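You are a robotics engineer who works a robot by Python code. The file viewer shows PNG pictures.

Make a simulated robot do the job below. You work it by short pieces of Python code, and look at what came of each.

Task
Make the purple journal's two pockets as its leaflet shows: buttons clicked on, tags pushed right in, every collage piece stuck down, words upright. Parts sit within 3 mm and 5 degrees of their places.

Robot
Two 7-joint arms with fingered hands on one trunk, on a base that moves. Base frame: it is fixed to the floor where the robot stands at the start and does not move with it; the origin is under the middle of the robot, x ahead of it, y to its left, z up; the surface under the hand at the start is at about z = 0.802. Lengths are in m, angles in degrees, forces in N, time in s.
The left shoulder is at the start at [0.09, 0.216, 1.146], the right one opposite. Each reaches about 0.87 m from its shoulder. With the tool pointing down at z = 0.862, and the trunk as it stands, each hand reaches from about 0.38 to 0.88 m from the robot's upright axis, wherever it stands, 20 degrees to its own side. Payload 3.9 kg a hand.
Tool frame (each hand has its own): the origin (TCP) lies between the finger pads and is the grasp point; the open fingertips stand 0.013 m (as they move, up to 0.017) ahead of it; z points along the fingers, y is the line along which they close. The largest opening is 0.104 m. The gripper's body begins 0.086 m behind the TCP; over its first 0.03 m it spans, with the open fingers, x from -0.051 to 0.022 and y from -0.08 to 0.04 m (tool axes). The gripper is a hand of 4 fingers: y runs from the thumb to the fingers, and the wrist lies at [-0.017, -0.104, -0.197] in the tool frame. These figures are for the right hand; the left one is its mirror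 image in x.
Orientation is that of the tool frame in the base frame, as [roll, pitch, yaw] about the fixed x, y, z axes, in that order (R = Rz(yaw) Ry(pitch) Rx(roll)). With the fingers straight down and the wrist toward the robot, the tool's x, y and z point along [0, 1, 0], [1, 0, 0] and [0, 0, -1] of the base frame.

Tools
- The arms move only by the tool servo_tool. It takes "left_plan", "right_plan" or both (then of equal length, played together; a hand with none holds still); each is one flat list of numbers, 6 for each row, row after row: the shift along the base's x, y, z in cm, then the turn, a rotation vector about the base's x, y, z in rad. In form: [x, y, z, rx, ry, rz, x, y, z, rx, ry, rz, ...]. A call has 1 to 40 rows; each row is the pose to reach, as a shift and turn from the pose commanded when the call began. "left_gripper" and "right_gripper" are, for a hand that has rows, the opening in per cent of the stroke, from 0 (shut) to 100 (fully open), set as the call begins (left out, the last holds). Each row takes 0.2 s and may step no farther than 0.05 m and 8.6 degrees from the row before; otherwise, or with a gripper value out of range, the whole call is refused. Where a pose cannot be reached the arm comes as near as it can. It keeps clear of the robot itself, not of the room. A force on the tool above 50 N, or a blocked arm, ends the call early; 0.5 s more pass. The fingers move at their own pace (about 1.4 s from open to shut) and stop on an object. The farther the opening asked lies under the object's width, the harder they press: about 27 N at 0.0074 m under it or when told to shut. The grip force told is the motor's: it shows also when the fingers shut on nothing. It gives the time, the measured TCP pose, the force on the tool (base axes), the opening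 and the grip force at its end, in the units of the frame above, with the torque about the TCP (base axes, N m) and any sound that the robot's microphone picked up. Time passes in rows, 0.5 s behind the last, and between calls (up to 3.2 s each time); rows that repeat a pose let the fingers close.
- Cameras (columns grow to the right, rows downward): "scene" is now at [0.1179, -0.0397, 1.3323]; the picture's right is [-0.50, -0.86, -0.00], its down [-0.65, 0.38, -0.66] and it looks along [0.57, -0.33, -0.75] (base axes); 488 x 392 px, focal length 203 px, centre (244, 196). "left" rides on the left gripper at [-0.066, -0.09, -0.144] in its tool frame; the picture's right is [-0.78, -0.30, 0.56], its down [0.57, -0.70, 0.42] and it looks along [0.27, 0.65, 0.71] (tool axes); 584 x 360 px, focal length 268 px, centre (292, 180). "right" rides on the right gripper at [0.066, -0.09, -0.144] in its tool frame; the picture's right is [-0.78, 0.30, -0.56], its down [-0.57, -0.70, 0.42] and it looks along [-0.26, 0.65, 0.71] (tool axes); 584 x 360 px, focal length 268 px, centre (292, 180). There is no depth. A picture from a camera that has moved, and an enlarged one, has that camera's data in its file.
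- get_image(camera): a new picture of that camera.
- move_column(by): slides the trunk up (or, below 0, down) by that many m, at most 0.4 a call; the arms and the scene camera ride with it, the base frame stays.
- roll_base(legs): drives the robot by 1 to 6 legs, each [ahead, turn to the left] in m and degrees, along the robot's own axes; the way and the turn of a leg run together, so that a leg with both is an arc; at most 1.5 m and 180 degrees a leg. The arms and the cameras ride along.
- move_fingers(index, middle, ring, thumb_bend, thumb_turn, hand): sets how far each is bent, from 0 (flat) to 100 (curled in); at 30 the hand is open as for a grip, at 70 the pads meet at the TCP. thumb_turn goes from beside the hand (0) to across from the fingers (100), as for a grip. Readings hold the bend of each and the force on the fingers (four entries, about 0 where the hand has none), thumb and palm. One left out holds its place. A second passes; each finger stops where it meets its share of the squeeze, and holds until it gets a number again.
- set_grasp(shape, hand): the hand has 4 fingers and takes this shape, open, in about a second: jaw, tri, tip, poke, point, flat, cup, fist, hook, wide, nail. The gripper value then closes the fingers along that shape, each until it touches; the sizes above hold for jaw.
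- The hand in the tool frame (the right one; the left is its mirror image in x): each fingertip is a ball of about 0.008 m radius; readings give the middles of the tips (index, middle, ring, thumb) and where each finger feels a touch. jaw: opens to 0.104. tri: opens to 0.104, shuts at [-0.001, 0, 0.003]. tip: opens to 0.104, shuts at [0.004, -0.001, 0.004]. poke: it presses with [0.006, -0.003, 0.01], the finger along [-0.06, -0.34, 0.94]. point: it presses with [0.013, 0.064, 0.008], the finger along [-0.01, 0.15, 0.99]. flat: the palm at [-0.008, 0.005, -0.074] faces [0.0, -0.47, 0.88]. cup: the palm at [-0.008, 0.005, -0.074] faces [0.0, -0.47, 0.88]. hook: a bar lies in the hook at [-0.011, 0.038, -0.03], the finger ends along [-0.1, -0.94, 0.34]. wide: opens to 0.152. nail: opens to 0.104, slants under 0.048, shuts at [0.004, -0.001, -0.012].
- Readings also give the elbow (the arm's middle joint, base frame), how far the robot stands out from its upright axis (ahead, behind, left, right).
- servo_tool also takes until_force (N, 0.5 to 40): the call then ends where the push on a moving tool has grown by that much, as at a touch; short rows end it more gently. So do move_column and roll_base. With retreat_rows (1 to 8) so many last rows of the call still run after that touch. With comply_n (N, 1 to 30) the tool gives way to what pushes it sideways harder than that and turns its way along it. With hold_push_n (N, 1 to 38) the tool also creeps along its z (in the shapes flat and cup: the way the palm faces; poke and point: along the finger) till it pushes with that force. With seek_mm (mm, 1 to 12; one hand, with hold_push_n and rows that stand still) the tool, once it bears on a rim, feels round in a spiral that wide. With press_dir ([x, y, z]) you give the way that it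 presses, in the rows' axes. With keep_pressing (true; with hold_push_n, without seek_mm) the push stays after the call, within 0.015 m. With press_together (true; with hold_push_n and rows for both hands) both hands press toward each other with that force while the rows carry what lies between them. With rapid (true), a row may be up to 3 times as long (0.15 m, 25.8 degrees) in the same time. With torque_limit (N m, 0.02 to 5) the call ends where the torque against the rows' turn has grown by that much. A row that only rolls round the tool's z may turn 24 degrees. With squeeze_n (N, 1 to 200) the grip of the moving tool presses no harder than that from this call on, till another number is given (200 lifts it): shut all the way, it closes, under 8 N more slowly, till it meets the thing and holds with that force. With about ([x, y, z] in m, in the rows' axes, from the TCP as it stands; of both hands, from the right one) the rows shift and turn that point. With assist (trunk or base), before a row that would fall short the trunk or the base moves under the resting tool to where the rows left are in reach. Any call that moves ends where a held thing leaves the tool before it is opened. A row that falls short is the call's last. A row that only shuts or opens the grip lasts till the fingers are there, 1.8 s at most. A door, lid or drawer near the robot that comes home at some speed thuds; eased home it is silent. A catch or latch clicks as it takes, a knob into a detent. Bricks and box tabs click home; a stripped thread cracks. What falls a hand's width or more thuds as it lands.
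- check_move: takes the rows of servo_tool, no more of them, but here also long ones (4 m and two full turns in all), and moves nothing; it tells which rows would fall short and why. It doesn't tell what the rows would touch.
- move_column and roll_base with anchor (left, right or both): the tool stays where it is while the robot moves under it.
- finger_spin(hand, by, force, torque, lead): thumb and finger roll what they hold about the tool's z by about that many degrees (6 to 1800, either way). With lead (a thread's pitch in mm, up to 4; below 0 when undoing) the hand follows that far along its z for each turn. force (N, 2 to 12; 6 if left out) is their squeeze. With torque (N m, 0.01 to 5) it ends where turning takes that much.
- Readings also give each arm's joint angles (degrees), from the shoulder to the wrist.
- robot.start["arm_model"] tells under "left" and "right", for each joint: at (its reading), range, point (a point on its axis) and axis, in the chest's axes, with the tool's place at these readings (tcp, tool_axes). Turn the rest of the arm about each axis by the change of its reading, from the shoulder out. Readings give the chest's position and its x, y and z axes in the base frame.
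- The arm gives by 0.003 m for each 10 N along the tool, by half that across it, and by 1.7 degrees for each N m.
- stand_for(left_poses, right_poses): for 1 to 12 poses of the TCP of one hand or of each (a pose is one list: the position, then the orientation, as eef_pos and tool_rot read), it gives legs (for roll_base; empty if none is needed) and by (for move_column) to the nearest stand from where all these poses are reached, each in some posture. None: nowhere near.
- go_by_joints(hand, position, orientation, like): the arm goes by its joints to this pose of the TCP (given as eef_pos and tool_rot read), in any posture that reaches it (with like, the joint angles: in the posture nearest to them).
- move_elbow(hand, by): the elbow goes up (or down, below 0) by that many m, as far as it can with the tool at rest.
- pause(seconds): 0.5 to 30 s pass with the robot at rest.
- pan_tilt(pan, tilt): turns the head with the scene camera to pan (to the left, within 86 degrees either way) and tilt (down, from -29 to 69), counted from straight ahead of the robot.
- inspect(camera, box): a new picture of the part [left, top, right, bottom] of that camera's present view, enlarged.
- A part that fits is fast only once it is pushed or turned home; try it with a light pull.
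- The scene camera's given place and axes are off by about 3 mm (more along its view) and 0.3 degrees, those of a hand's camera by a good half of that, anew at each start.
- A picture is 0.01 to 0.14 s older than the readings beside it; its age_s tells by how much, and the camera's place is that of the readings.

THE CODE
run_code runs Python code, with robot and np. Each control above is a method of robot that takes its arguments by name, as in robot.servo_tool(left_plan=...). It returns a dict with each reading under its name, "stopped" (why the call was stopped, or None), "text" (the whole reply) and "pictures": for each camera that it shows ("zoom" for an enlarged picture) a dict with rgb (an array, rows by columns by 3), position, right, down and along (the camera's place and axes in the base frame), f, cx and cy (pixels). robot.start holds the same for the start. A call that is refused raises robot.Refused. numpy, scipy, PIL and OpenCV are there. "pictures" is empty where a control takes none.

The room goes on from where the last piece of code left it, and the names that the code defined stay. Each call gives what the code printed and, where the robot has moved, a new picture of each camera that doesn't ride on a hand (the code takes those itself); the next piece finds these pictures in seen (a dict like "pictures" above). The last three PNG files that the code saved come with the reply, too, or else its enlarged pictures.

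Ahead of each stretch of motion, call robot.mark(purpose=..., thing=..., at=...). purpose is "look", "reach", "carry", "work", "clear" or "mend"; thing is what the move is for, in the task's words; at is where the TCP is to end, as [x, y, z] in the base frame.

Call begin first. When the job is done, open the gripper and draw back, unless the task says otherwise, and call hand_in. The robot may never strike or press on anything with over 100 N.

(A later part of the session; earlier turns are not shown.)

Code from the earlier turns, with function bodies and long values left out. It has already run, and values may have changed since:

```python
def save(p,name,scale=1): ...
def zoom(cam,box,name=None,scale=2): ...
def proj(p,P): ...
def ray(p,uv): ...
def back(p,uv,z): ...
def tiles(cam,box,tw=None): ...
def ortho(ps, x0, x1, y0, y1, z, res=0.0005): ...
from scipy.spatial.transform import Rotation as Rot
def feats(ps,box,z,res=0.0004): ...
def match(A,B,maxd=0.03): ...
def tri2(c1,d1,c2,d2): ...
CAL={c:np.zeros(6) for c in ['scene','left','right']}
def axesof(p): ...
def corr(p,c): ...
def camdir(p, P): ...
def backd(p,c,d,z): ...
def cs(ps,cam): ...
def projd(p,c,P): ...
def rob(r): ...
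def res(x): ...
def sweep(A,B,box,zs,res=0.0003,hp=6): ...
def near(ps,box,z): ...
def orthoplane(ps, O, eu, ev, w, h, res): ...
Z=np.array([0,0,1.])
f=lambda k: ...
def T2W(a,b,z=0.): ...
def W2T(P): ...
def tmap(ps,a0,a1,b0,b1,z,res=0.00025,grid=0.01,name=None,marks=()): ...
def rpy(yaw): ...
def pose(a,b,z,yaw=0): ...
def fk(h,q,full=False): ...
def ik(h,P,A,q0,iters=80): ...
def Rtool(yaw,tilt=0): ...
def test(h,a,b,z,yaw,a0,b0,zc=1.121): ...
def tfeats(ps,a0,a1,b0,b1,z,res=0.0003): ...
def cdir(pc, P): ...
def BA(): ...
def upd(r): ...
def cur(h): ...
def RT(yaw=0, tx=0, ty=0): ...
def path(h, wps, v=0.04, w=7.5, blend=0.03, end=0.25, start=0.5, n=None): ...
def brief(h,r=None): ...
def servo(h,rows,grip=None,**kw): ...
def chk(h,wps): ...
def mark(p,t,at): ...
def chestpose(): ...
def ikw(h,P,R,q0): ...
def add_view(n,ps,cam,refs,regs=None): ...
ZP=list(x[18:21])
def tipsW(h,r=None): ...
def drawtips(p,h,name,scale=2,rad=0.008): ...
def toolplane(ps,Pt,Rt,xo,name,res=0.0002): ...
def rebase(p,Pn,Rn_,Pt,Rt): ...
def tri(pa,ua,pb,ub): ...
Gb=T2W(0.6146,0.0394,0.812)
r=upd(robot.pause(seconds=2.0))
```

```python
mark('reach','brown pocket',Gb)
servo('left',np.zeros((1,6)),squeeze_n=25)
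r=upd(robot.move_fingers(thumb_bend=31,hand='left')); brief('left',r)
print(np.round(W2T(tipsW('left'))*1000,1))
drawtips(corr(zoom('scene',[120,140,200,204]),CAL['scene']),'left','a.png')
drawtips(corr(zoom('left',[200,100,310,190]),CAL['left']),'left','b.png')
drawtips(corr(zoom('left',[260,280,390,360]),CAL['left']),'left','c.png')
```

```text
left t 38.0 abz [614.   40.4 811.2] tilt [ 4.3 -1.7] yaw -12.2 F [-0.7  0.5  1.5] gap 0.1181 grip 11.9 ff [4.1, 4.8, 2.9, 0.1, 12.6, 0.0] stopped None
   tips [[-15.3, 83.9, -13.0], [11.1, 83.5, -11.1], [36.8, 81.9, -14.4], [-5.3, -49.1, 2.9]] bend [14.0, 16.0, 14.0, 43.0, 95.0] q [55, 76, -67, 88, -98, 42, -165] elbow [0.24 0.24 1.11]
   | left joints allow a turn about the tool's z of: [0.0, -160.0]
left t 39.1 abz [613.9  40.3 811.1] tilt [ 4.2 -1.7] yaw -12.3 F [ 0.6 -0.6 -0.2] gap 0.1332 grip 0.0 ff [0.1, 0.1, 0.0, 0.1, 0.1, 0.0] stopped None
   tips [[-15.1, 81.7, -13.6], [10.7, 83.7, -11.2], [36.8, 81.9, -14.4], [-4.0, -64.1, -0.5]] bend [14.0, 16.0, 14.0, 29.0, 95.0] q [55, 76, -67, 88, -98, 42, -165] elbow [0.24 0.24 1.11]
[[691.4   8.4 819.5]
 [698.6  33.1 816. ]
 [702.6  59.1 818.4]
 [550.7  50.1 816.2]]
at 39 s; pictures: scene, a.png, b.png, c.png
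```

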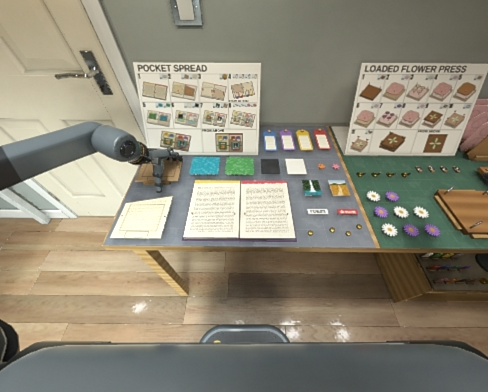

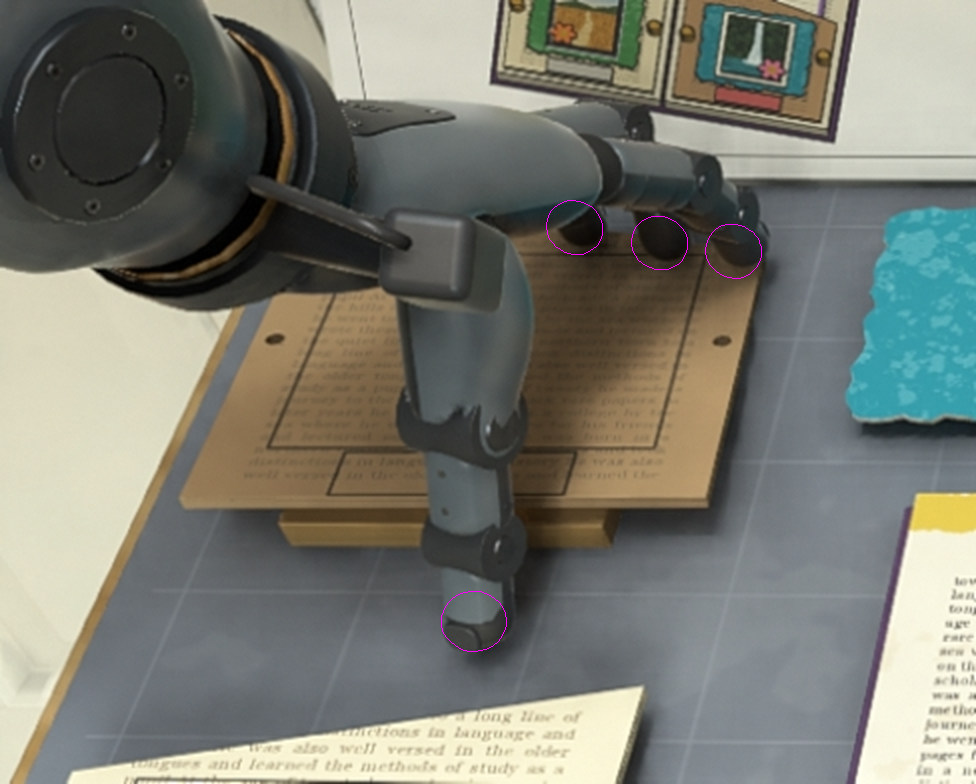

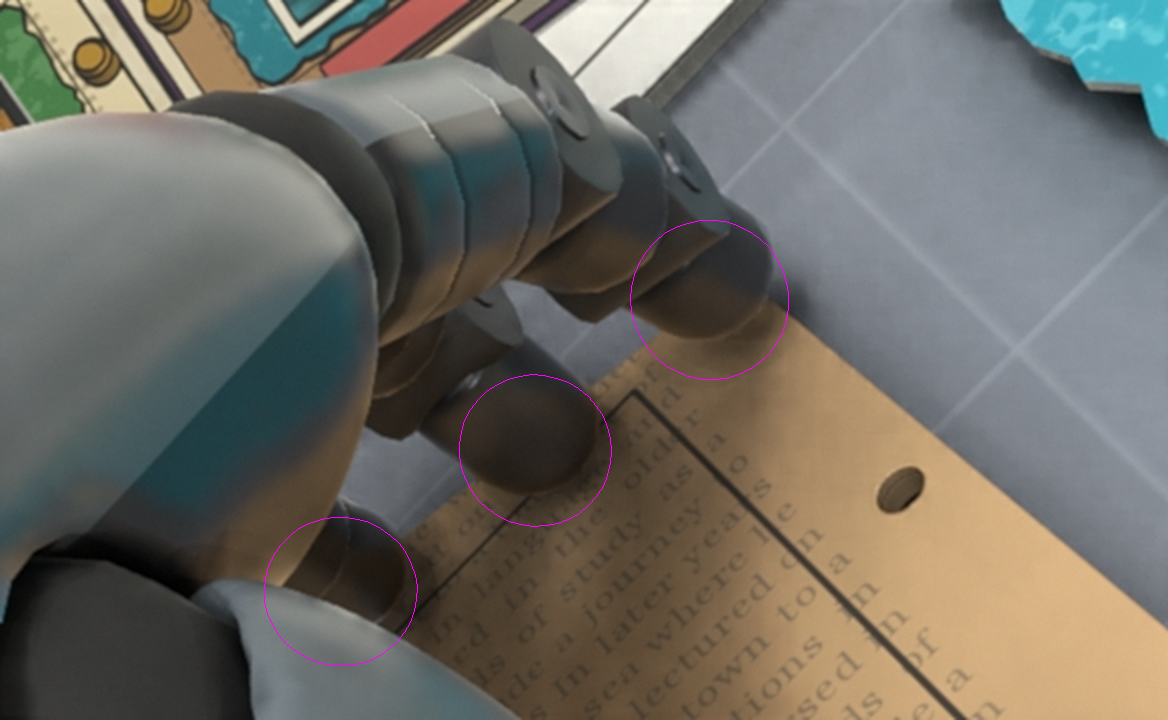

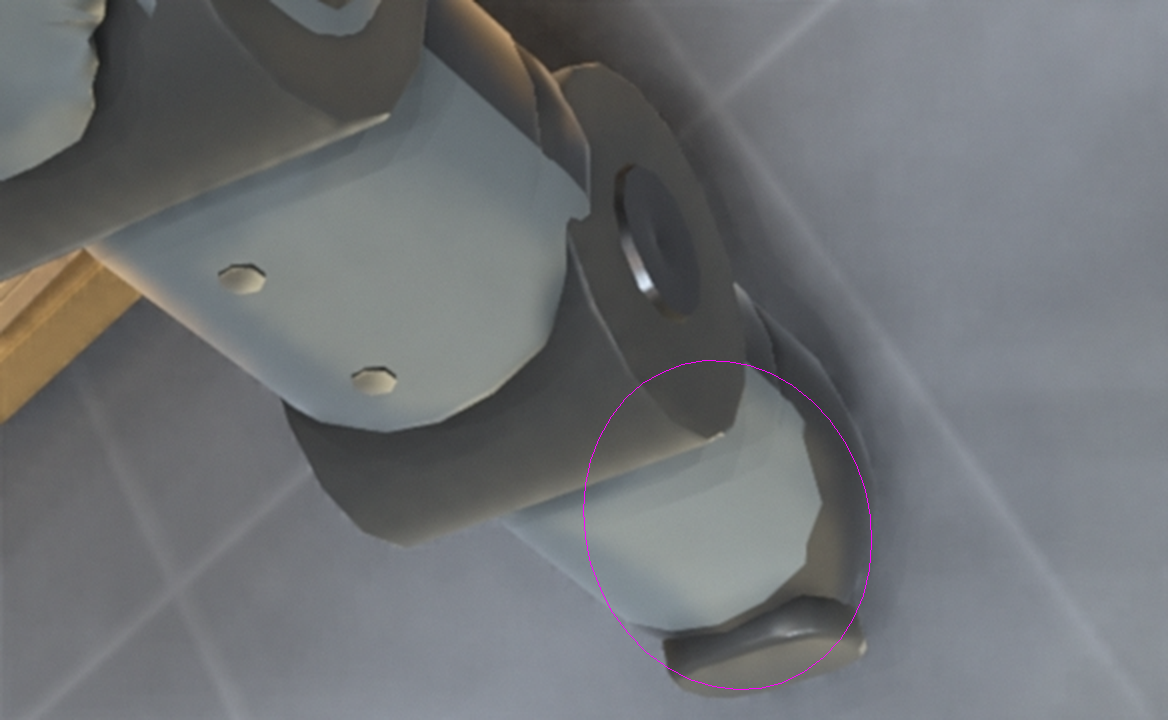

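```python
P,R=cur('left')
mark('mend','brown pocket',T2W(0.61,0.10,0.875))
servo('left',np.vstack([path('left',[(P+0.012*Z,None)],v=0.004,end=1)]))
servo('left',path('left',[(P+0.05*Z,None),(T2W(0.61,0.12,0.885),RT(-5,0,8))],v=0.025))
r=upd(robot.set_grasp(shape='tip',hand='left')); brief('left',r)
ps=cs(tiles('scene',[110,135,195,200]),'scene')
tmap(ps,0.53,0.74,-0.04,0.16,ZP[1],name='a.png')
save(robot.get_image(camera='left')['pictures']['left'],'b.png',2)
```

```text
left t 40.4 abz [616.6  40.6 824.1] tilt [ 4.2 -1.7] yaw -12.3 F [ 0.3 -0.2 -0.1] gap 0.1299 grip 0.0 ff [0.0, 0.1, 0.0, 0.0, 0.0, 0.0] stopped None
   tips [[-15.1, 81.7, -13.6], [10.7, 83.7, -11.2], [36.8, 81.9, -14.4], [-4.4, -61.2, 1.2]] bend [14.0, 16.0, 14.0, 31.0, 95.0] q [56, 76, -67, 88, -97, 43, -165] elbow [0.24 0.24 1.12]
   | left joints allow a turn about the tool's z of: [0.0, -160.0]
left t 42.1 abz [608.2 119.3 884.6] tilt [0.  8.2] yaw -5.2 F [ 0.4  1.1 -0.6] gap 0.1282 grip 0.1 ff [0.0, 0.1, 0.0, 0.0, 0.1, 0.0] stopped None
   tips [[-15.1, 81.7, -13.6], [10.7, 83.7, -11.2], [36.8, 81.9, -14.4], [-4.2, -59.6, 2.2]] bend [14.0, 16.0, 14.0, 32.0, 95.0] q [58, 88, -64, 95, -105, 47, -158] elbow [0.2  0.26 1.16]
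   | left joints allow a turn about the tool's z of: [0.0, -340.0]
left t 43.0 abz [608.2 118.9 884.5] tilt [0.  8.2] yaw -5.2 F [ 0.1  0.  -0.5] gap 0.0916 grip 0.2 ff [0.1, 0.0, 0.0, 0.0, 0.0, 0.0] stopped None
   tips [[-11.6, 58.5, 3.3], [11.6, -2.2, -40.8], [29.8, -5.9, -48.4], [-0.7, -60.2, 1.0]] bend [31.0, 90.0, 91.0, 36.0, 98.0] q [58, 88, -64, 95, -105, 48, -158] elbow [0.2  0.26 1.16]
at 45 s; pictures: scene, a.png, b.png
```

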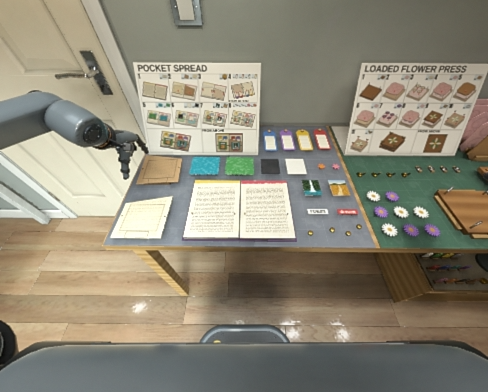

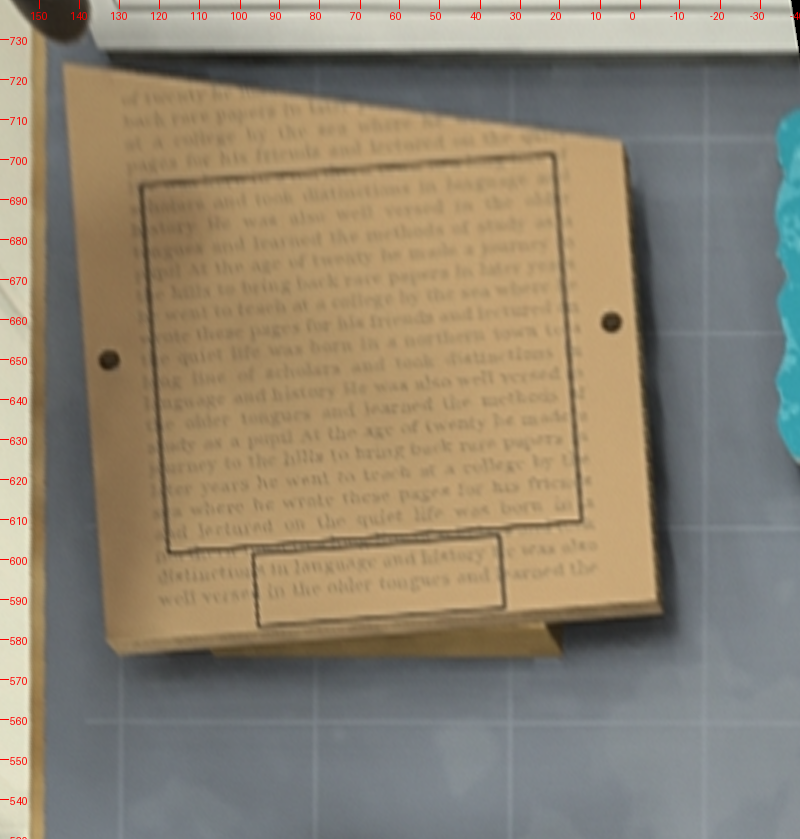

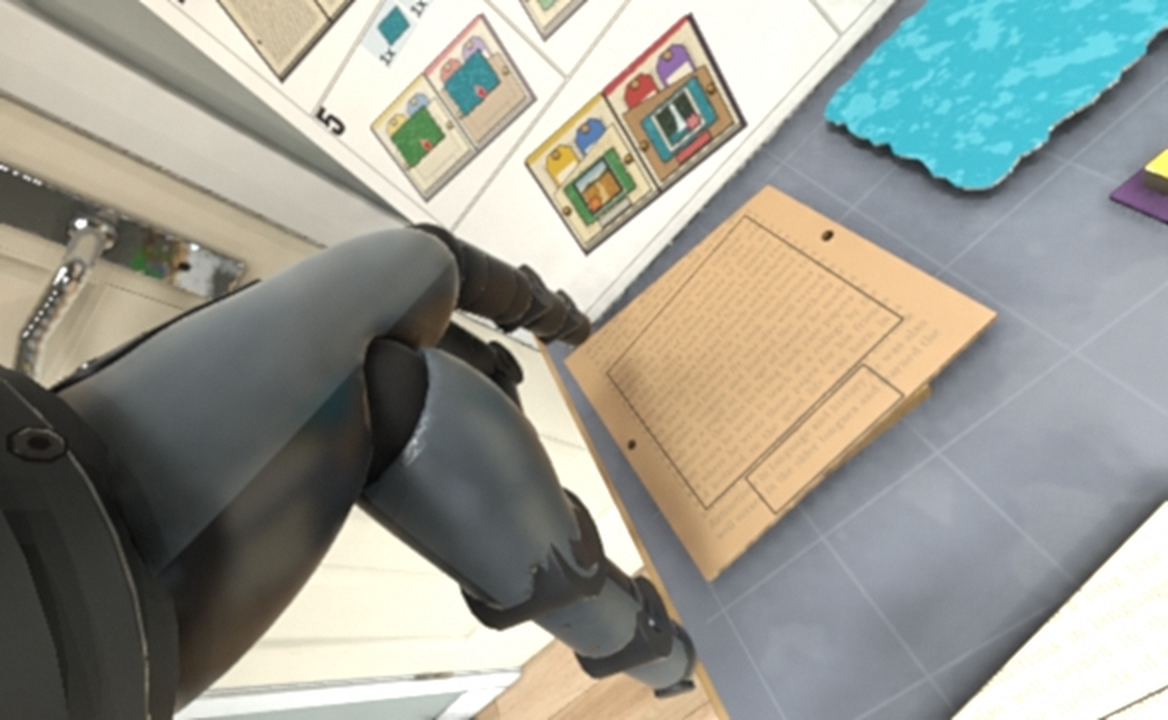

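```python
def sideR(h,ti,tt,ang,tilt):
    # tool rotation that lays thumb->index level along direction ang (deg, table), wrist leaning outward by tilt
    d=np.array(ti,float)-np.array(tt,float); d/=np.linalg.norm(d)
    R0=RT(ang); e=R0.apply([0,1,0]); dw=R0.apply(d)
    ax=np.cross(dw,e); A=Rot.from_rotvec(ax/np.linalg.norm(ax)*np.arcsin(np.linalg.norm(ax)))
    return Rot.from_rotvec(e*np.radians(-tilt if h=='left' else tilt))*A*R0
TIP={'left':(np.array([-0.010,0.035,0.007]),np.array([0,-0.035,0.004])),'right':(np.array([0.010,0.035,0.007]),np.array([0,-0.035,0.004]))}
def sidepose(h,c,ang,zc,clear,tilt=18):
    # c: middle of the two holes (a,b); contacts centred 5 mm below the holes
    t=np.radians(ang); e=np.array([np.cos(t),np.sin(t)]); n=np.array([-np.sin(t),np.cos(t)])*(1 if h=='left' else -1)
    m=np.array(c)-0.005*e+(0.069+0.008+clear)*n
    R=sideR(h,*TIP[h],ang,tilt)
    return T2W(m[0],m[1],zc)-R.apply((TIP[h][0]+TIP[h][1])/2),R
def dual(wl,wr,gl=None,gr=None,pk={},**kw):
    a=path('left',wl,**pk); b=path('right',wr,**pk); n=max(len(a),len(b))
    a=path('left',wl,n=n,**pk); b=path('right',wr,n=n,**pk)
    return dualrows(a,b,gl,gr,**kw)
def dualrows(a,b,gl=None,gr=None,**kw):
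    k=dict(left_plan=[float(v) for v in np.ravel(a)],right_plan=[float(v) for v in np.ravel(b)])
    if gl is not None:k['left_gripper']=float(gl)
    if gr is not None:k['right_gripper']=float(gr)
    r=upd(robot.servo_tool(**k,**kw)); brief('left',r); brief('right',r); return r
def chk2(wl,wr):
    k={}
    for h,wps in(('left',wl),('right',wr)):
        P0,R0=cur(h); rows=[];R=R0
        for P,R_ in wps:
            R=R_ if R_ is not None else R
            rows+=list((np.array(P)-P0)*100)+list((R*R0.inv()).as_rotvec())
        k[h+'_plan']=[float(v) for v in rows]
    print(robot.check_move(**k)['text'])
cB,aB=(0.6542,0.0696),4.3; cR=(0.4615,-0.2915); cL=(0.4615,-0.1355); cC,aC=(0.4545,0.0697),-0.6
seq=lambda h:[sidepose(h,cB,aB,0.86,0.008),sidepose(h,cB,aB,0.816,0),sidepose(h,cB,aB,0.845,0),sidepose(h,cR,0,0.845,0),sidepose(h,cR,0,0.825,0),sidepose(h,cR,0,0.86,0.005),sidepose(h,cC,aC,0.86,0.008),sidepose(h,cC,aC,0.816,0),sidepose(h,cC,aC,0.845,0),sidepose(h,cL,0,0.845,0),sidepose(h,cL,0,0.825,0)]
for h in('left','right'):
    P,R=sidepose(h,cB,aB,0.816,0); print(h,W2T(P),'wrist',W2T(P+R.apply([0.017 if h=='left' else -0.017,-0.104,-0.197])),'cam',W2T(P+R.apply([-0.066 if h=='left' else 0.066,-0.09,-0.144])))
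chk2(seq('left'),seq('right'))
```

```text
left [0.642025   0.15230515 0.81968731] wrist [0.52416319 0.20452442 1.00215852] cam [0.55881987 0.11465515 0.97733053]
right [ 0.65452923 -0.01399584  0.81968731] wrist [ 0.54580124 -0.08325248  1.00215852] cam [0.56662962 0.01078873 0.97733053]
right hand would fall short: row 1, 2, 3, 4, 7, 8, 9, 10, 11 (row 1: joint 1, 4 at its end (1 is at the shoulder); short by 0.648 m and 15.0 degrees; another posture of the arm reaches the last pose; with assist the robot looks for a place from which the rows are in reach)
left fingertips at the last pose, as now bent (base frame): [[0.503, -0.126, 0.829], [0.44, -0.09, 0.868], [0.437, -0.069, 0.87], [0.384, -0.115, 0.827]]
right fingertips at the last pose, as now bent (base frame): [[0.48, -0.286, 0.83], [0.475, -0.307, 0.822], [0.468, -0.33, 0.818], [0.363, -0.264, 0.828]]
at 47 s; pictures: scene
```

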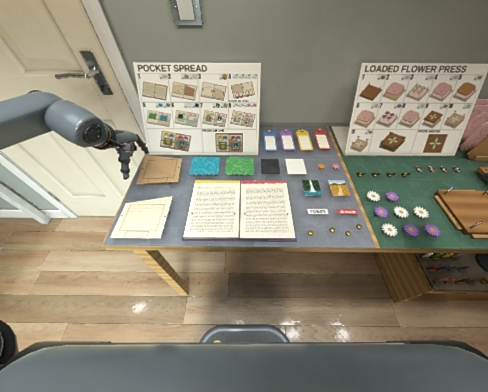

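```python
Pl,Rl=cur('left')
pre=[(T2W(0.56,-0.62,1.0),RT(0)),(T2W(0.62,-0.3,0.93),RT(4,0,10))]
chk2([(Pl,Rl),(Pl,Rl)]+seq('left'),pre+seq('right'))
```

```text
every row is in reach
left fingertips at the last pose, as now bent (base frame): [[0.503, -0.126, 0.829], [0.44, -0.09, 0.868], [0.437, -0.069, 0.87], [0.384, -0.115, 0.827]]
right fingertips at the last pose, as now bent (base frame): [[0.48, -0.286, 0.83], [0.475, -0.307, 0.822], [0.468, -0.33, 0.818], [0.363, -0.264, 0.828]]
at 49 s; pictures: scene
```

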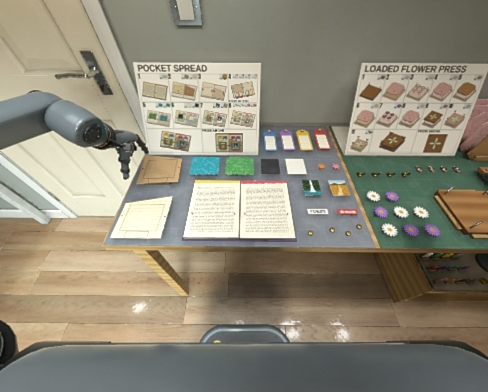

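```python
mark('reach','brown pocket',sidepose('right',cB,aB,0.845,0.008)[0])
r=upd(robot.set_grasp(shape='tip',hand='right'))
dual([sidepose('left',cB,aB,0.87,0.008),sidepose('left',cB,aB,0.845,0.008)],pre+[sidepose('right',cB,aB,0.875,0.008),sidepose('right',cB,aB,0.845,0.008)],gl=52,gr=52,pk=dict(v=0.045,blend=0.06),squeeze_n=200)
mk=[]
for h in('left','right'):
    t=W2T(tipsW(h)); print(np.round(t*1000,1)); mk+=[t[0,:2],t[3,:2]]
ps=cs(tiles('scene',[110,135,215,200]),'scene')
tmap(ps,0.55,0.74,-0.06,0.19,ZP[1],name='a.png',marks=mk)
save(robot.get_image(camera='left')['pictures']['left'],'b.png',2)
save(robot.get_image(camera='right')['pictures']['right'],'c.png',2)
```

```text
left t 55.6 abz [643.4 161.2 849.1] tilt [ -2.  -17.6] yaw 12.7 F [ 1.2  0.3 -0.5] gap 0.0529 grip 0.1 ff [0.1, 0.0, 0.0, 0.0, 0.0, 0.0] stopped None
   tips [[-10.6, 32.5, 5.2], [10.9, -3.4, -45.9], [30.1, -7.3, -53.8], [-0.1, -35.4, 2.7]] bend [50.0, 93.0, 95.0, 49.0, 100.0] q [46, 85, -61, 78, -78, 32, -163] elbow [0.2  0.26 1.12]
   | left joints allow a turn about the tool's z of: [0.0, -130.0]
   | right joints allow a turn about the tool's z of: [30.0, -60.0]
right t 55.6 abz [655.9 -21.3 848.2] tilt [-0.7 18.1] yaw -4.2 F [-0.2  0.4  0.3] gap 0.0547 grip 0.0 ff [0.0, 0.0, 0.1, 0.1, 0.0, 0.1] stopped None
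   tips [[9.4, 34.3, 3.4], [-10.6, -3.3, -44.3], [-29.9, -7.2, -53.2], [-0.6, -36.2, 3.1]] bend [50.0, 93.0, 95.0, 49.0, 100.0] q [66, 3, -63, 65, 26, -66, 87] elbow [ 0.35 -0.38  1.01]
   | left joints allow a turn about the tool's z of: [0.0, -130.0]
   | right joints allow a turn about the tool's z of: [30.0, -60.0]
[[677.7 157.  847.4]
 [634.7 184.1 889.5]
 [626.3 203.5 891.2]
 [609.1 152.4 846.6]]
[[690.9 -13.9 847.9]
 [650.9 -44.8 887. ]
 [645.4 -65.6 889.5]
 [619.9 -18.3 845.1]]
at 56 s; pictures: scene, a.png, b.png, c.png
```

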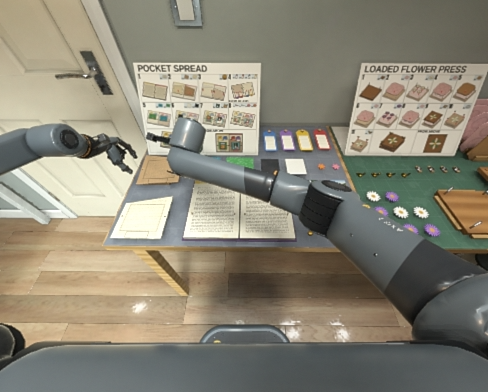

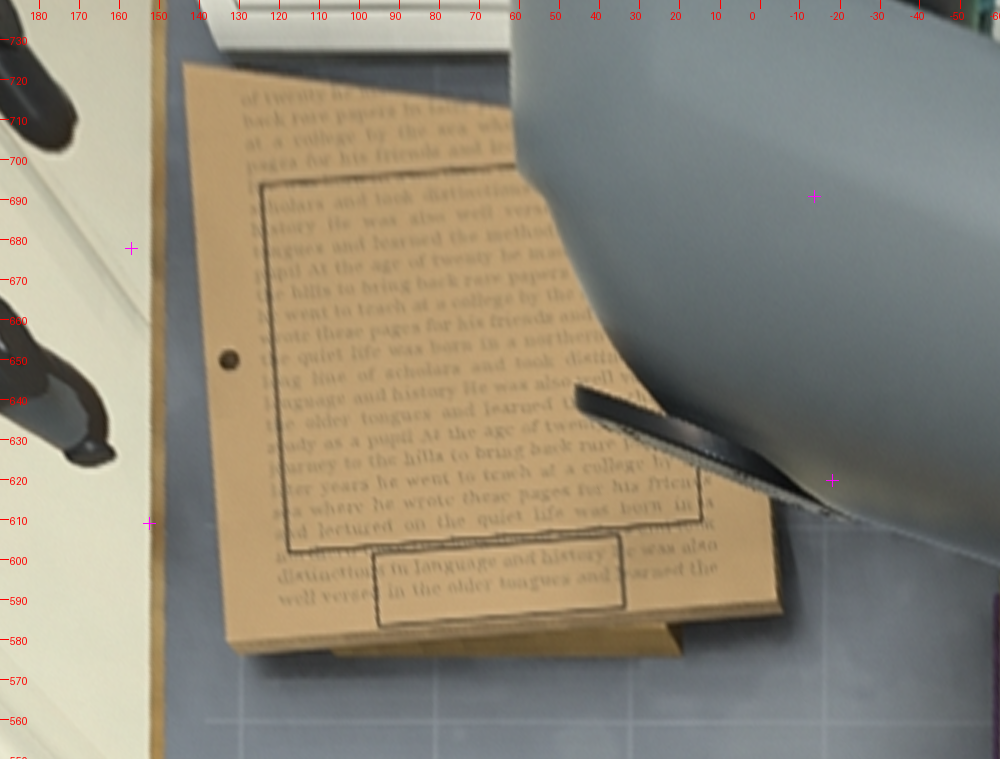

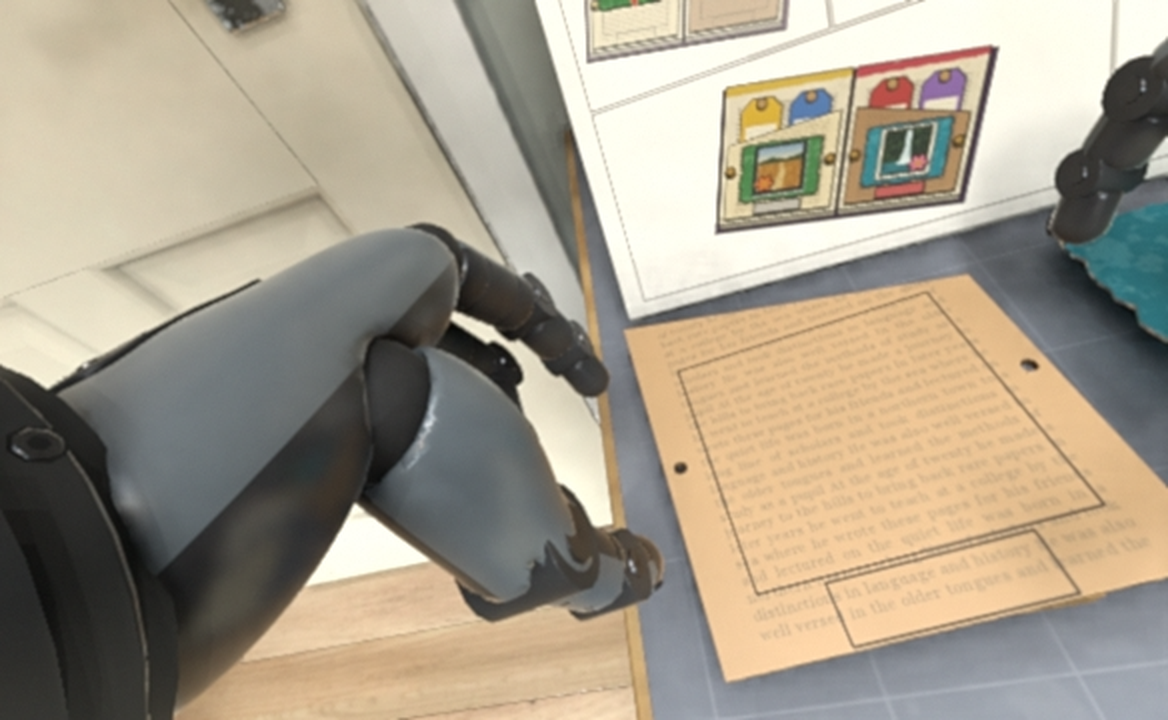

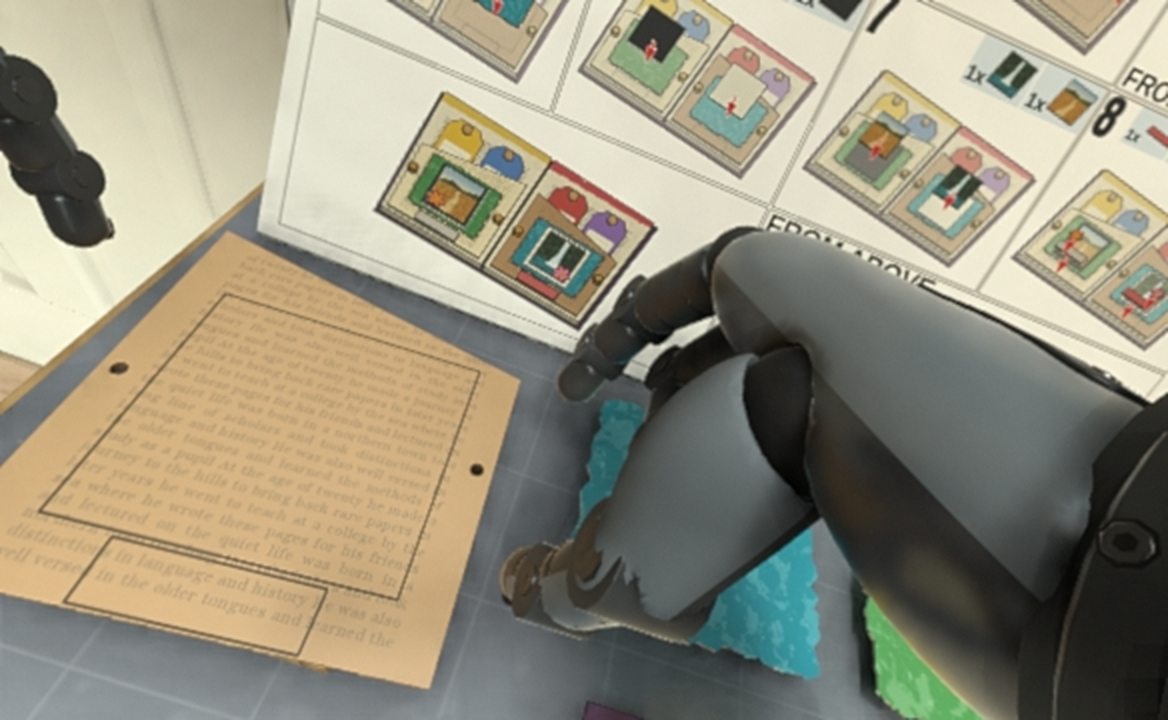

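```python
TIP={'left':(np.array([-0.010,0.0335,0.0043]),np.array([0,-0.0358,0.0029])),'right':(np.array([0.010,0.0335,0.0043]),np.array([0,-0.0358,0.0029]))}
mark('reach','brown pocket',sidepose('right',cB,aB,0.8152,0.003)[0])
dual([sidepose('left',cB,aB,0.8152,0.003)],[sidepose('right',cB,aB,0.8152,0.003)],pk=dict(v=0.01,end=0.2))
for h in('left','right'): print(np.round(W2T(tipsW(h))[[0,3]]*1000,1))
def zat(cam,P,w=100,cal=None):
    p=robot.get_image(camera=cam)['pictures'][cam]; c=CAL[cam] if cal is None else cal
    uv=proj(corr(p,c),P); H,W=p['rgb'].shape[:2]; hh=w*H/W
    l=min(max(uv[0]-w/2,0),W-w); t=min(max(uv[1]-hh/2,0),H-hh)
    return corr(zoom(cam,[round(l),round(t),round(l+w),round(t+hh)]),c)
drawtips(zat('left',tipsW('right')[0],100),'right','a.png')
drawtips(zat('right',tipsW('left')[0],100),'left','b.png')
drawtips(zat('scene',tipsW('left')[[0,3]].mean(0),82),'left','c.png')
```

```text
left t 57.8 abz [641.7 154.2 817.9] tilt [ -0.8 -18. ] yaw 12.7 F [ 0.2 -0.4  0.3] gap 0.0529 grip 0.0 ff [0.1, 0.1, 0.1, 0.0, 0.2, 0.1] stopped None
   tips [[-10.6, 32.5, 5.2], [10.9, -3.4, -45.9], [30.1, -7.3, -53.8], [-0.1, -35.4, 2.7]] bend [50.0, 93.0, 95.0, 49.0, 100.0] q [44, 81, -62, 76, -79, 31, -163] elbow [0.21 0.26 1.11]
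   | left joints allow a turn about the tool's z of: [0.0, -120.0]
   | right joints allow a turn about the tool's z of: [30.0, -60.0]
right t 57.8 abz [655.9 -17.3 817. ] tilt [ 1.3 17.9] yaw -4.1 F [0.3 0.6 0.2] gap 0.0547 grip 0.0 ff [0.1, 0.0, 0.0, 0.1, 0.1, 0.1] stopped None
   tips [[9.4, 34.3, 3.4], [-10.6, -3.3, -44.3], [-29.9, -7.2, -53.2], [-0.6, -36.2, 3.1]] bend [50.0, 93.0, 95.0, 49.0, 100.0] q [65, 0, -64, 59, 27, -63, 86] elbow [ 0.35 -0.37  1.  ]
   | left joints allow a turn about the tool's z of: [0.0, -120.0]
   | right joints allow a turn about the tool's z of: [30.0, -60.0]
[[675.9 149.9 815.6]
 [607.3 145.6 816.1]]
[[690.7  -9.6 815.5]
 [619.7 -14.5 815.1]]
at 58 s; pictures: scene, a.png, b.png, c.png
```

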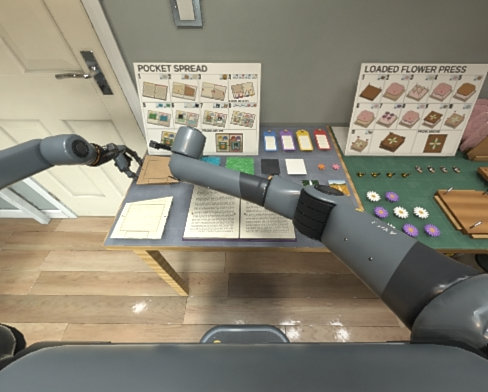

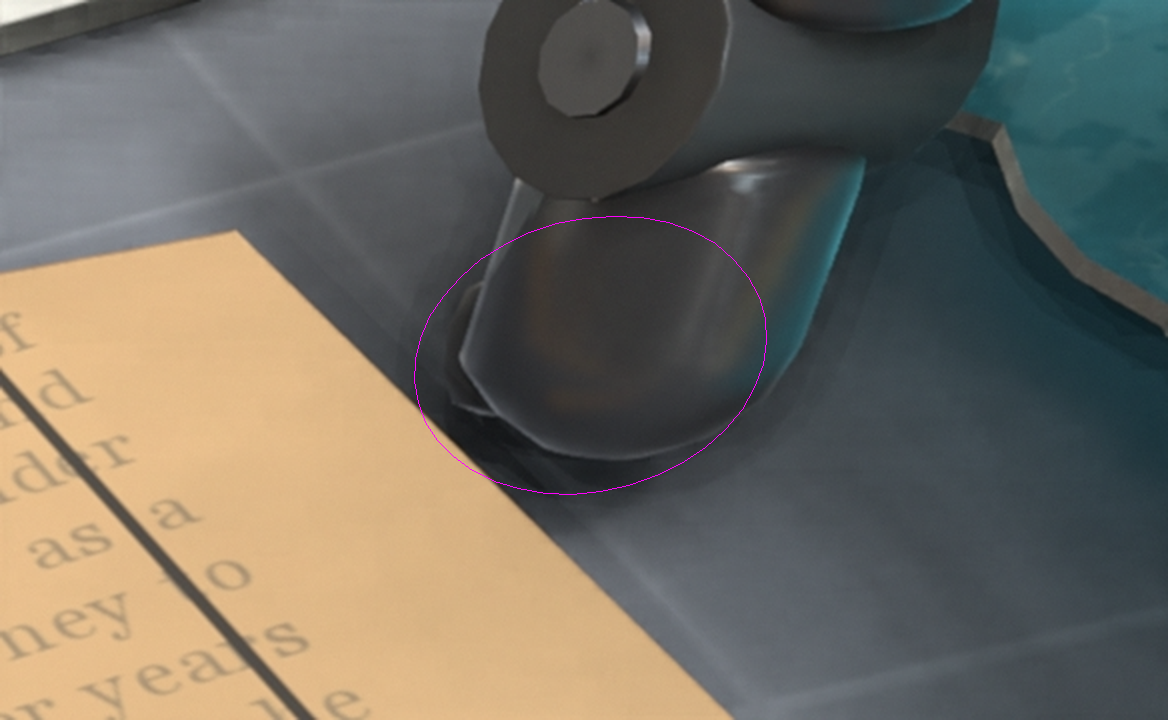

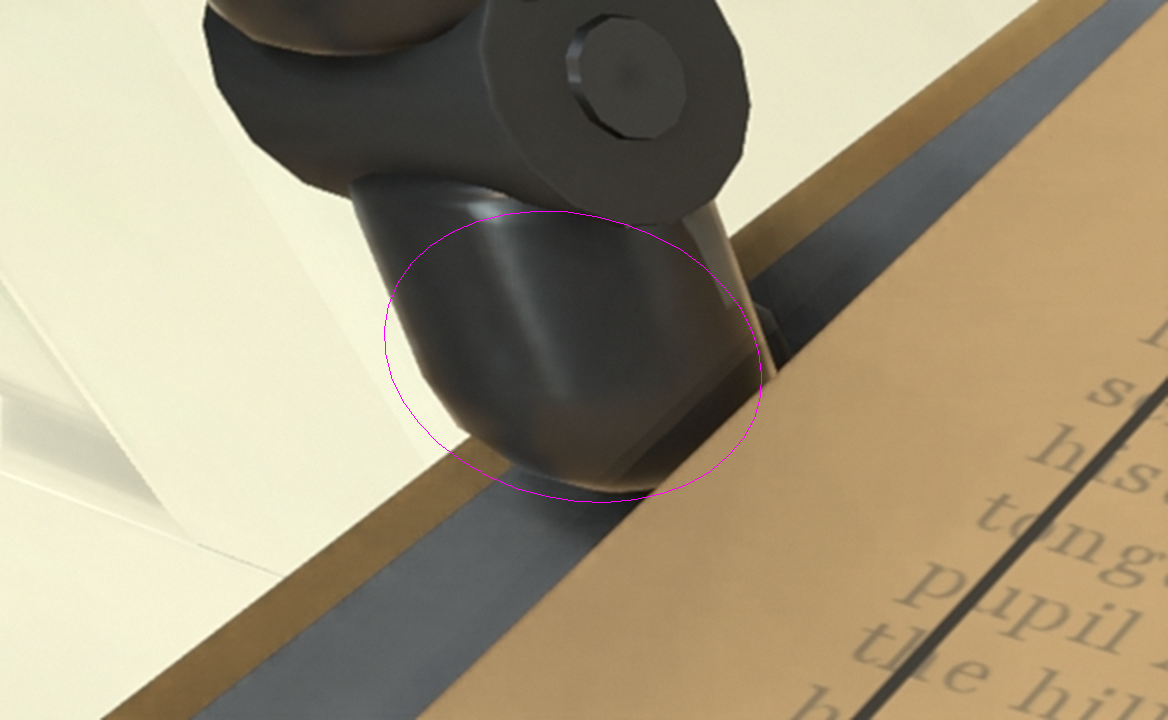

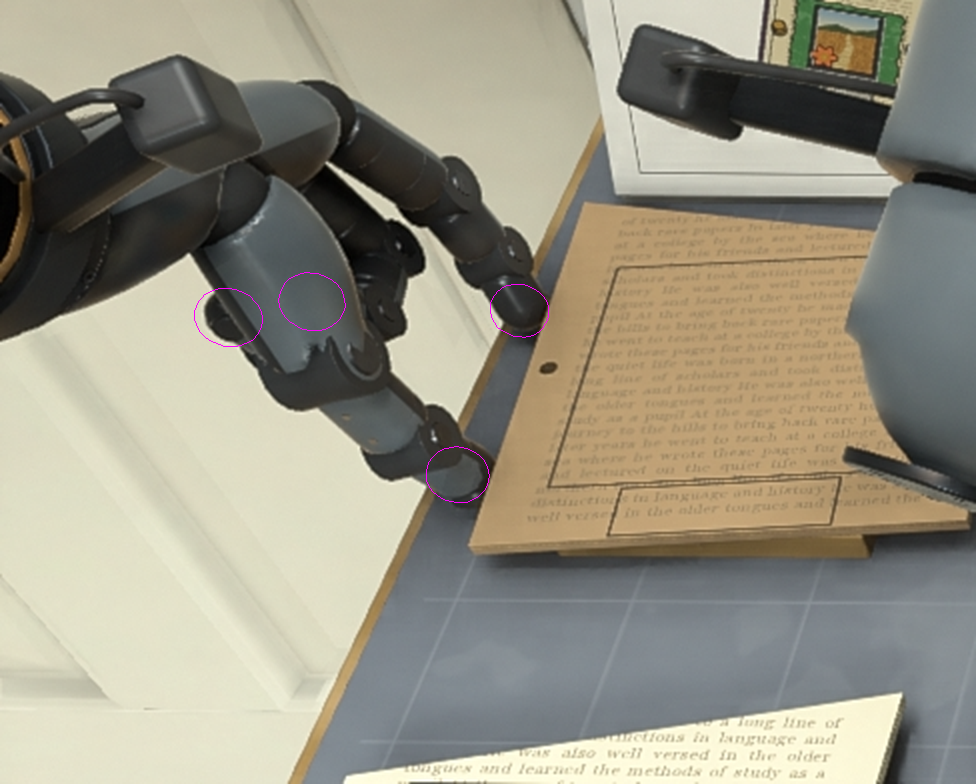

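```python
def mid_about():
    return [float(v) for v in (cur('left')[0]-cur('right')[0])/2]
a=np.zeros((8,6)); a[:,2]=-0.05
r=dualrows(a,a,hold_push_n=5,press_together=True,about=mid_about())
print(r.get('left_mean force'),r.get('right_mean force'))
for h in('left','right'): print(np.round(W2T(tipsW(h))[[0,3]]*1000,1))
drawtips(zat('left',tipsW('right')[0],140),'right','a.png')
drawtips(zat('right',tipsW('left')[0],140),'left','b.png')
drawtips(zat('scene',tipsW('left')[[0,3]].mean(0),82),'left','c.png')
```

```text
left t 59.9 abz [642.1 149.9 818.4] tilt [ -1.1 -17.8] yaw 12.9 F [ 0.1  5.6 -1.1] gap 0.0543 grip 0.0 ff [2.2, 0.0, 0.0, 0.0, 3.5, 0.0] stopped None
   tips [[-9.8, 33.5, 3.4], [10.9, -3.4, -45.9], [30.1, -7.3, -53.8], [0.7, -36.0, 2.4]] bend [50.0, 93.0, 95.0, 49.0, 100.0] q [45, 81, -63, 77, -80, 31, -161] elbow [0.21 0.26 1.11]
   | left joints allow a turn about the tool's z of: [0.0, -120.0]
   | right joints allow a turn about the tool's z of: [20.0, -60.0]
right t 59.9 abz [655.2 -12.1 816. ] tilt [ 1.3 17.7] yaw -4.0 F [-0.6 -5.6  0.6] gap 0.0548 grip 0.1 ff [1.0, 0.0, 0.0, 0.0, 4.4, 0.0] stopped None
   tips [[9.4, 34.3, 3.4], [-10.6, -3.3, -44.3], [-29.9, -7.2, -53.2], [-0.7, -35.8, 2.7]] bend [50.0, 93.0, 95.0, 49.0, 100.0] q [66, -2, -64, 57, 27, -62, 86] elbow [ 0.35 -0.37  1.01]
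   | left joints allow a turn about the tool's z of: [0.0, -120.0]
   | right joints allow a turn about the tool's z of: [20.0, -60.0]
[0.66, 3.81, 0.14] [-0.76, -3.44, 0.25]
[[677.1 147.2 817.6]
 [607.  141.8 816.5]]
[[690.1  -4.4 814.5]
 [619.4  -9.6 814.4]]
at 60 s; pictures: scene, a.png, b.png, c.png
```

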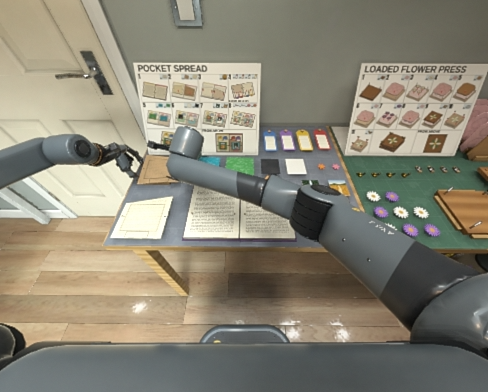

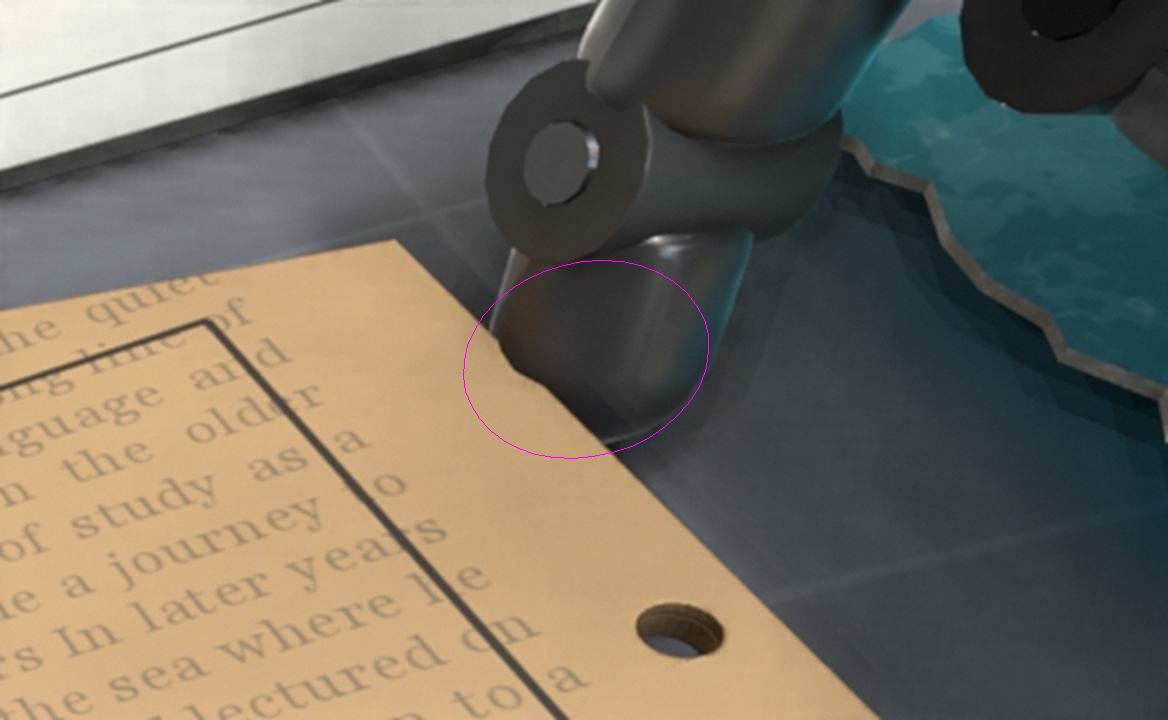

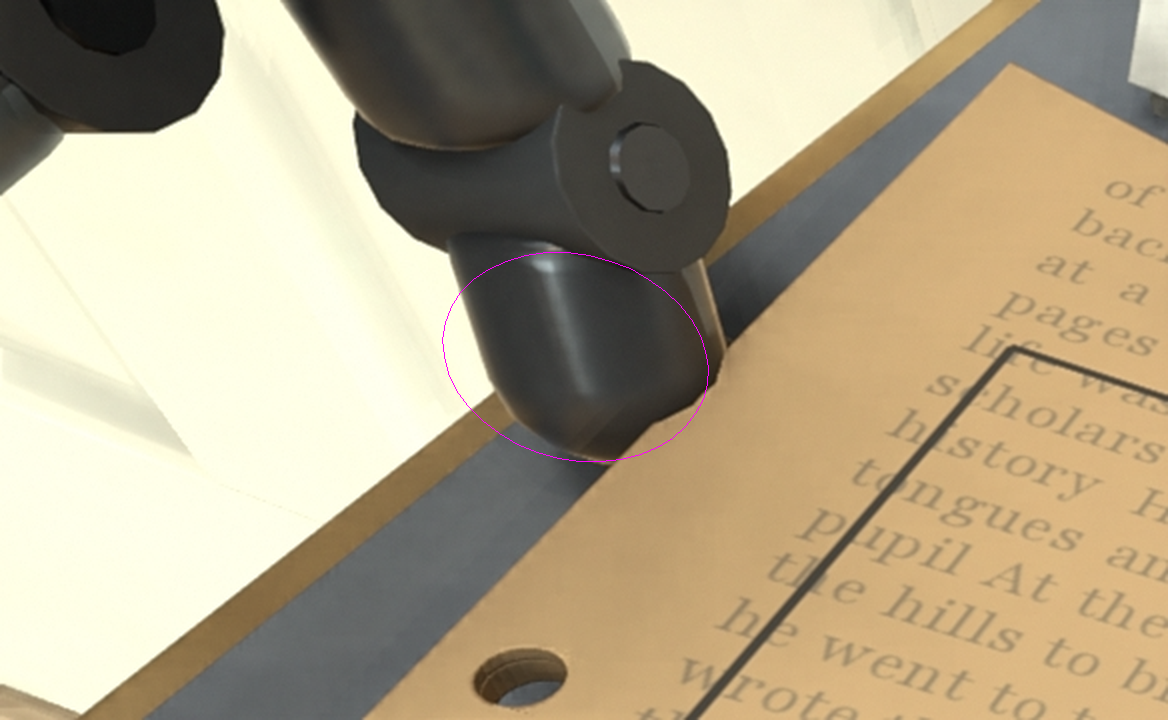

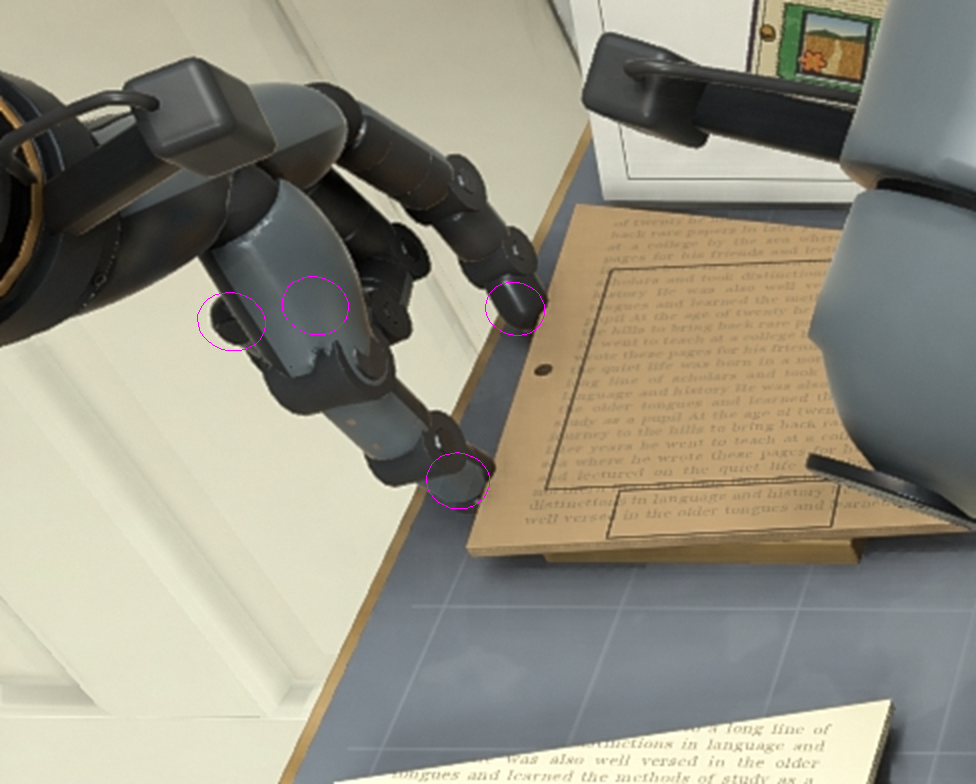

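```python
def carry(shifts,yaw=0,f=7,v=0.015,rot=None,still=0,**kw):
    # shifts: list of table-frame offsets (m) from now; the yaw (deg) is spread along the way
    P0,R0=cur('right'); L=np.cumsum([np.linalg.norm(np.subtract(s,p)) for s,p in zip(shifts,[np.zeros(3)]+list(shifts[:-1]))]); L=L/max(L[-1],1e-9)
    rv=np.radians(yaw)*Z+(np.zeros(3) if rot is None else T2W(*np.radians(rot)))
    rows=path('right',[(P0+T2W(*s),Rot.from_rotvec(rv*l)*R0) for s,l in zip(shifts,L)],v=v,w=2.0,blend=0.015,start=0.3,end=0.15)
    rows=np.vstack([rows]+[rows[-1:]]*still)
    return dualrows(rows,rows,hold_push_n=f,press_together=True,about=mid_about(),**kw)
mark('carry','brown pocket',cur('right')[0]+0.026*Z)
r=carry([(0,0,0.026)],v=0.005)
save(robot.get_image(camera='left')['pictures']['left'],'a.png',2)
save(robot.get_image(camera='right')['pictures']['right'],'b.png',2)
```

```text
left t 61.8 abz [641.  150.2 843.5] tilt [ -0.9 -17.8] yaw 12.8 F [ 0.5  7.  -0.4] gap 0.0554 grip 0.1 ff [2.5, 0.0, 0.0, 0.0, 5.0, 0.1] stopped None
   tips [[-9.3, 33.6, 5.2], [10.9, -3.4, -45.9], [30.1, -8.2, -54.3], [0.5, -36.4, 3.0]] bend [49.0, 93.0, 95.0, 48.0, 100.0] q [47, 84, -62, 79, -80, 34, -160] elbow [0.2  0.26 1.12]
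   | left joints allow a turn about the tool's z of: [0.0, -130.0]
   | right joints allow a turn about the tool's z of: [20.0, -60.0]
right t 61.8 abz [656.5 -12.  840.1] tilt [ 1.5 17.5] yaw -3.8 F [ 0.  -7.9  0.3] gap 0.0545 grip 0.0 ff [0.4, 0.1, 0.0, 0.0, 7.0, 0.1] stopped None
   tips [[9.4, 34.3, 3.4], [-10.6, -3.3, -44.3], [-29.9, -7.2, -53.2], [0.0, -36.1, 2.2]] bend [50.0, 93.0, 95.0, 49.0, 100.0] q [67, -1, -62, 60, 28, -66, 84] elbow [ 0.35 -0.37  1.01]
   | left joints allow a turn about the tool's z of: [0.0, -130.0]
   | right joints allow a turn about the tool's z of: [20.0, -60.0]
at 62 s; pictures: scene, a.png, b.png
```

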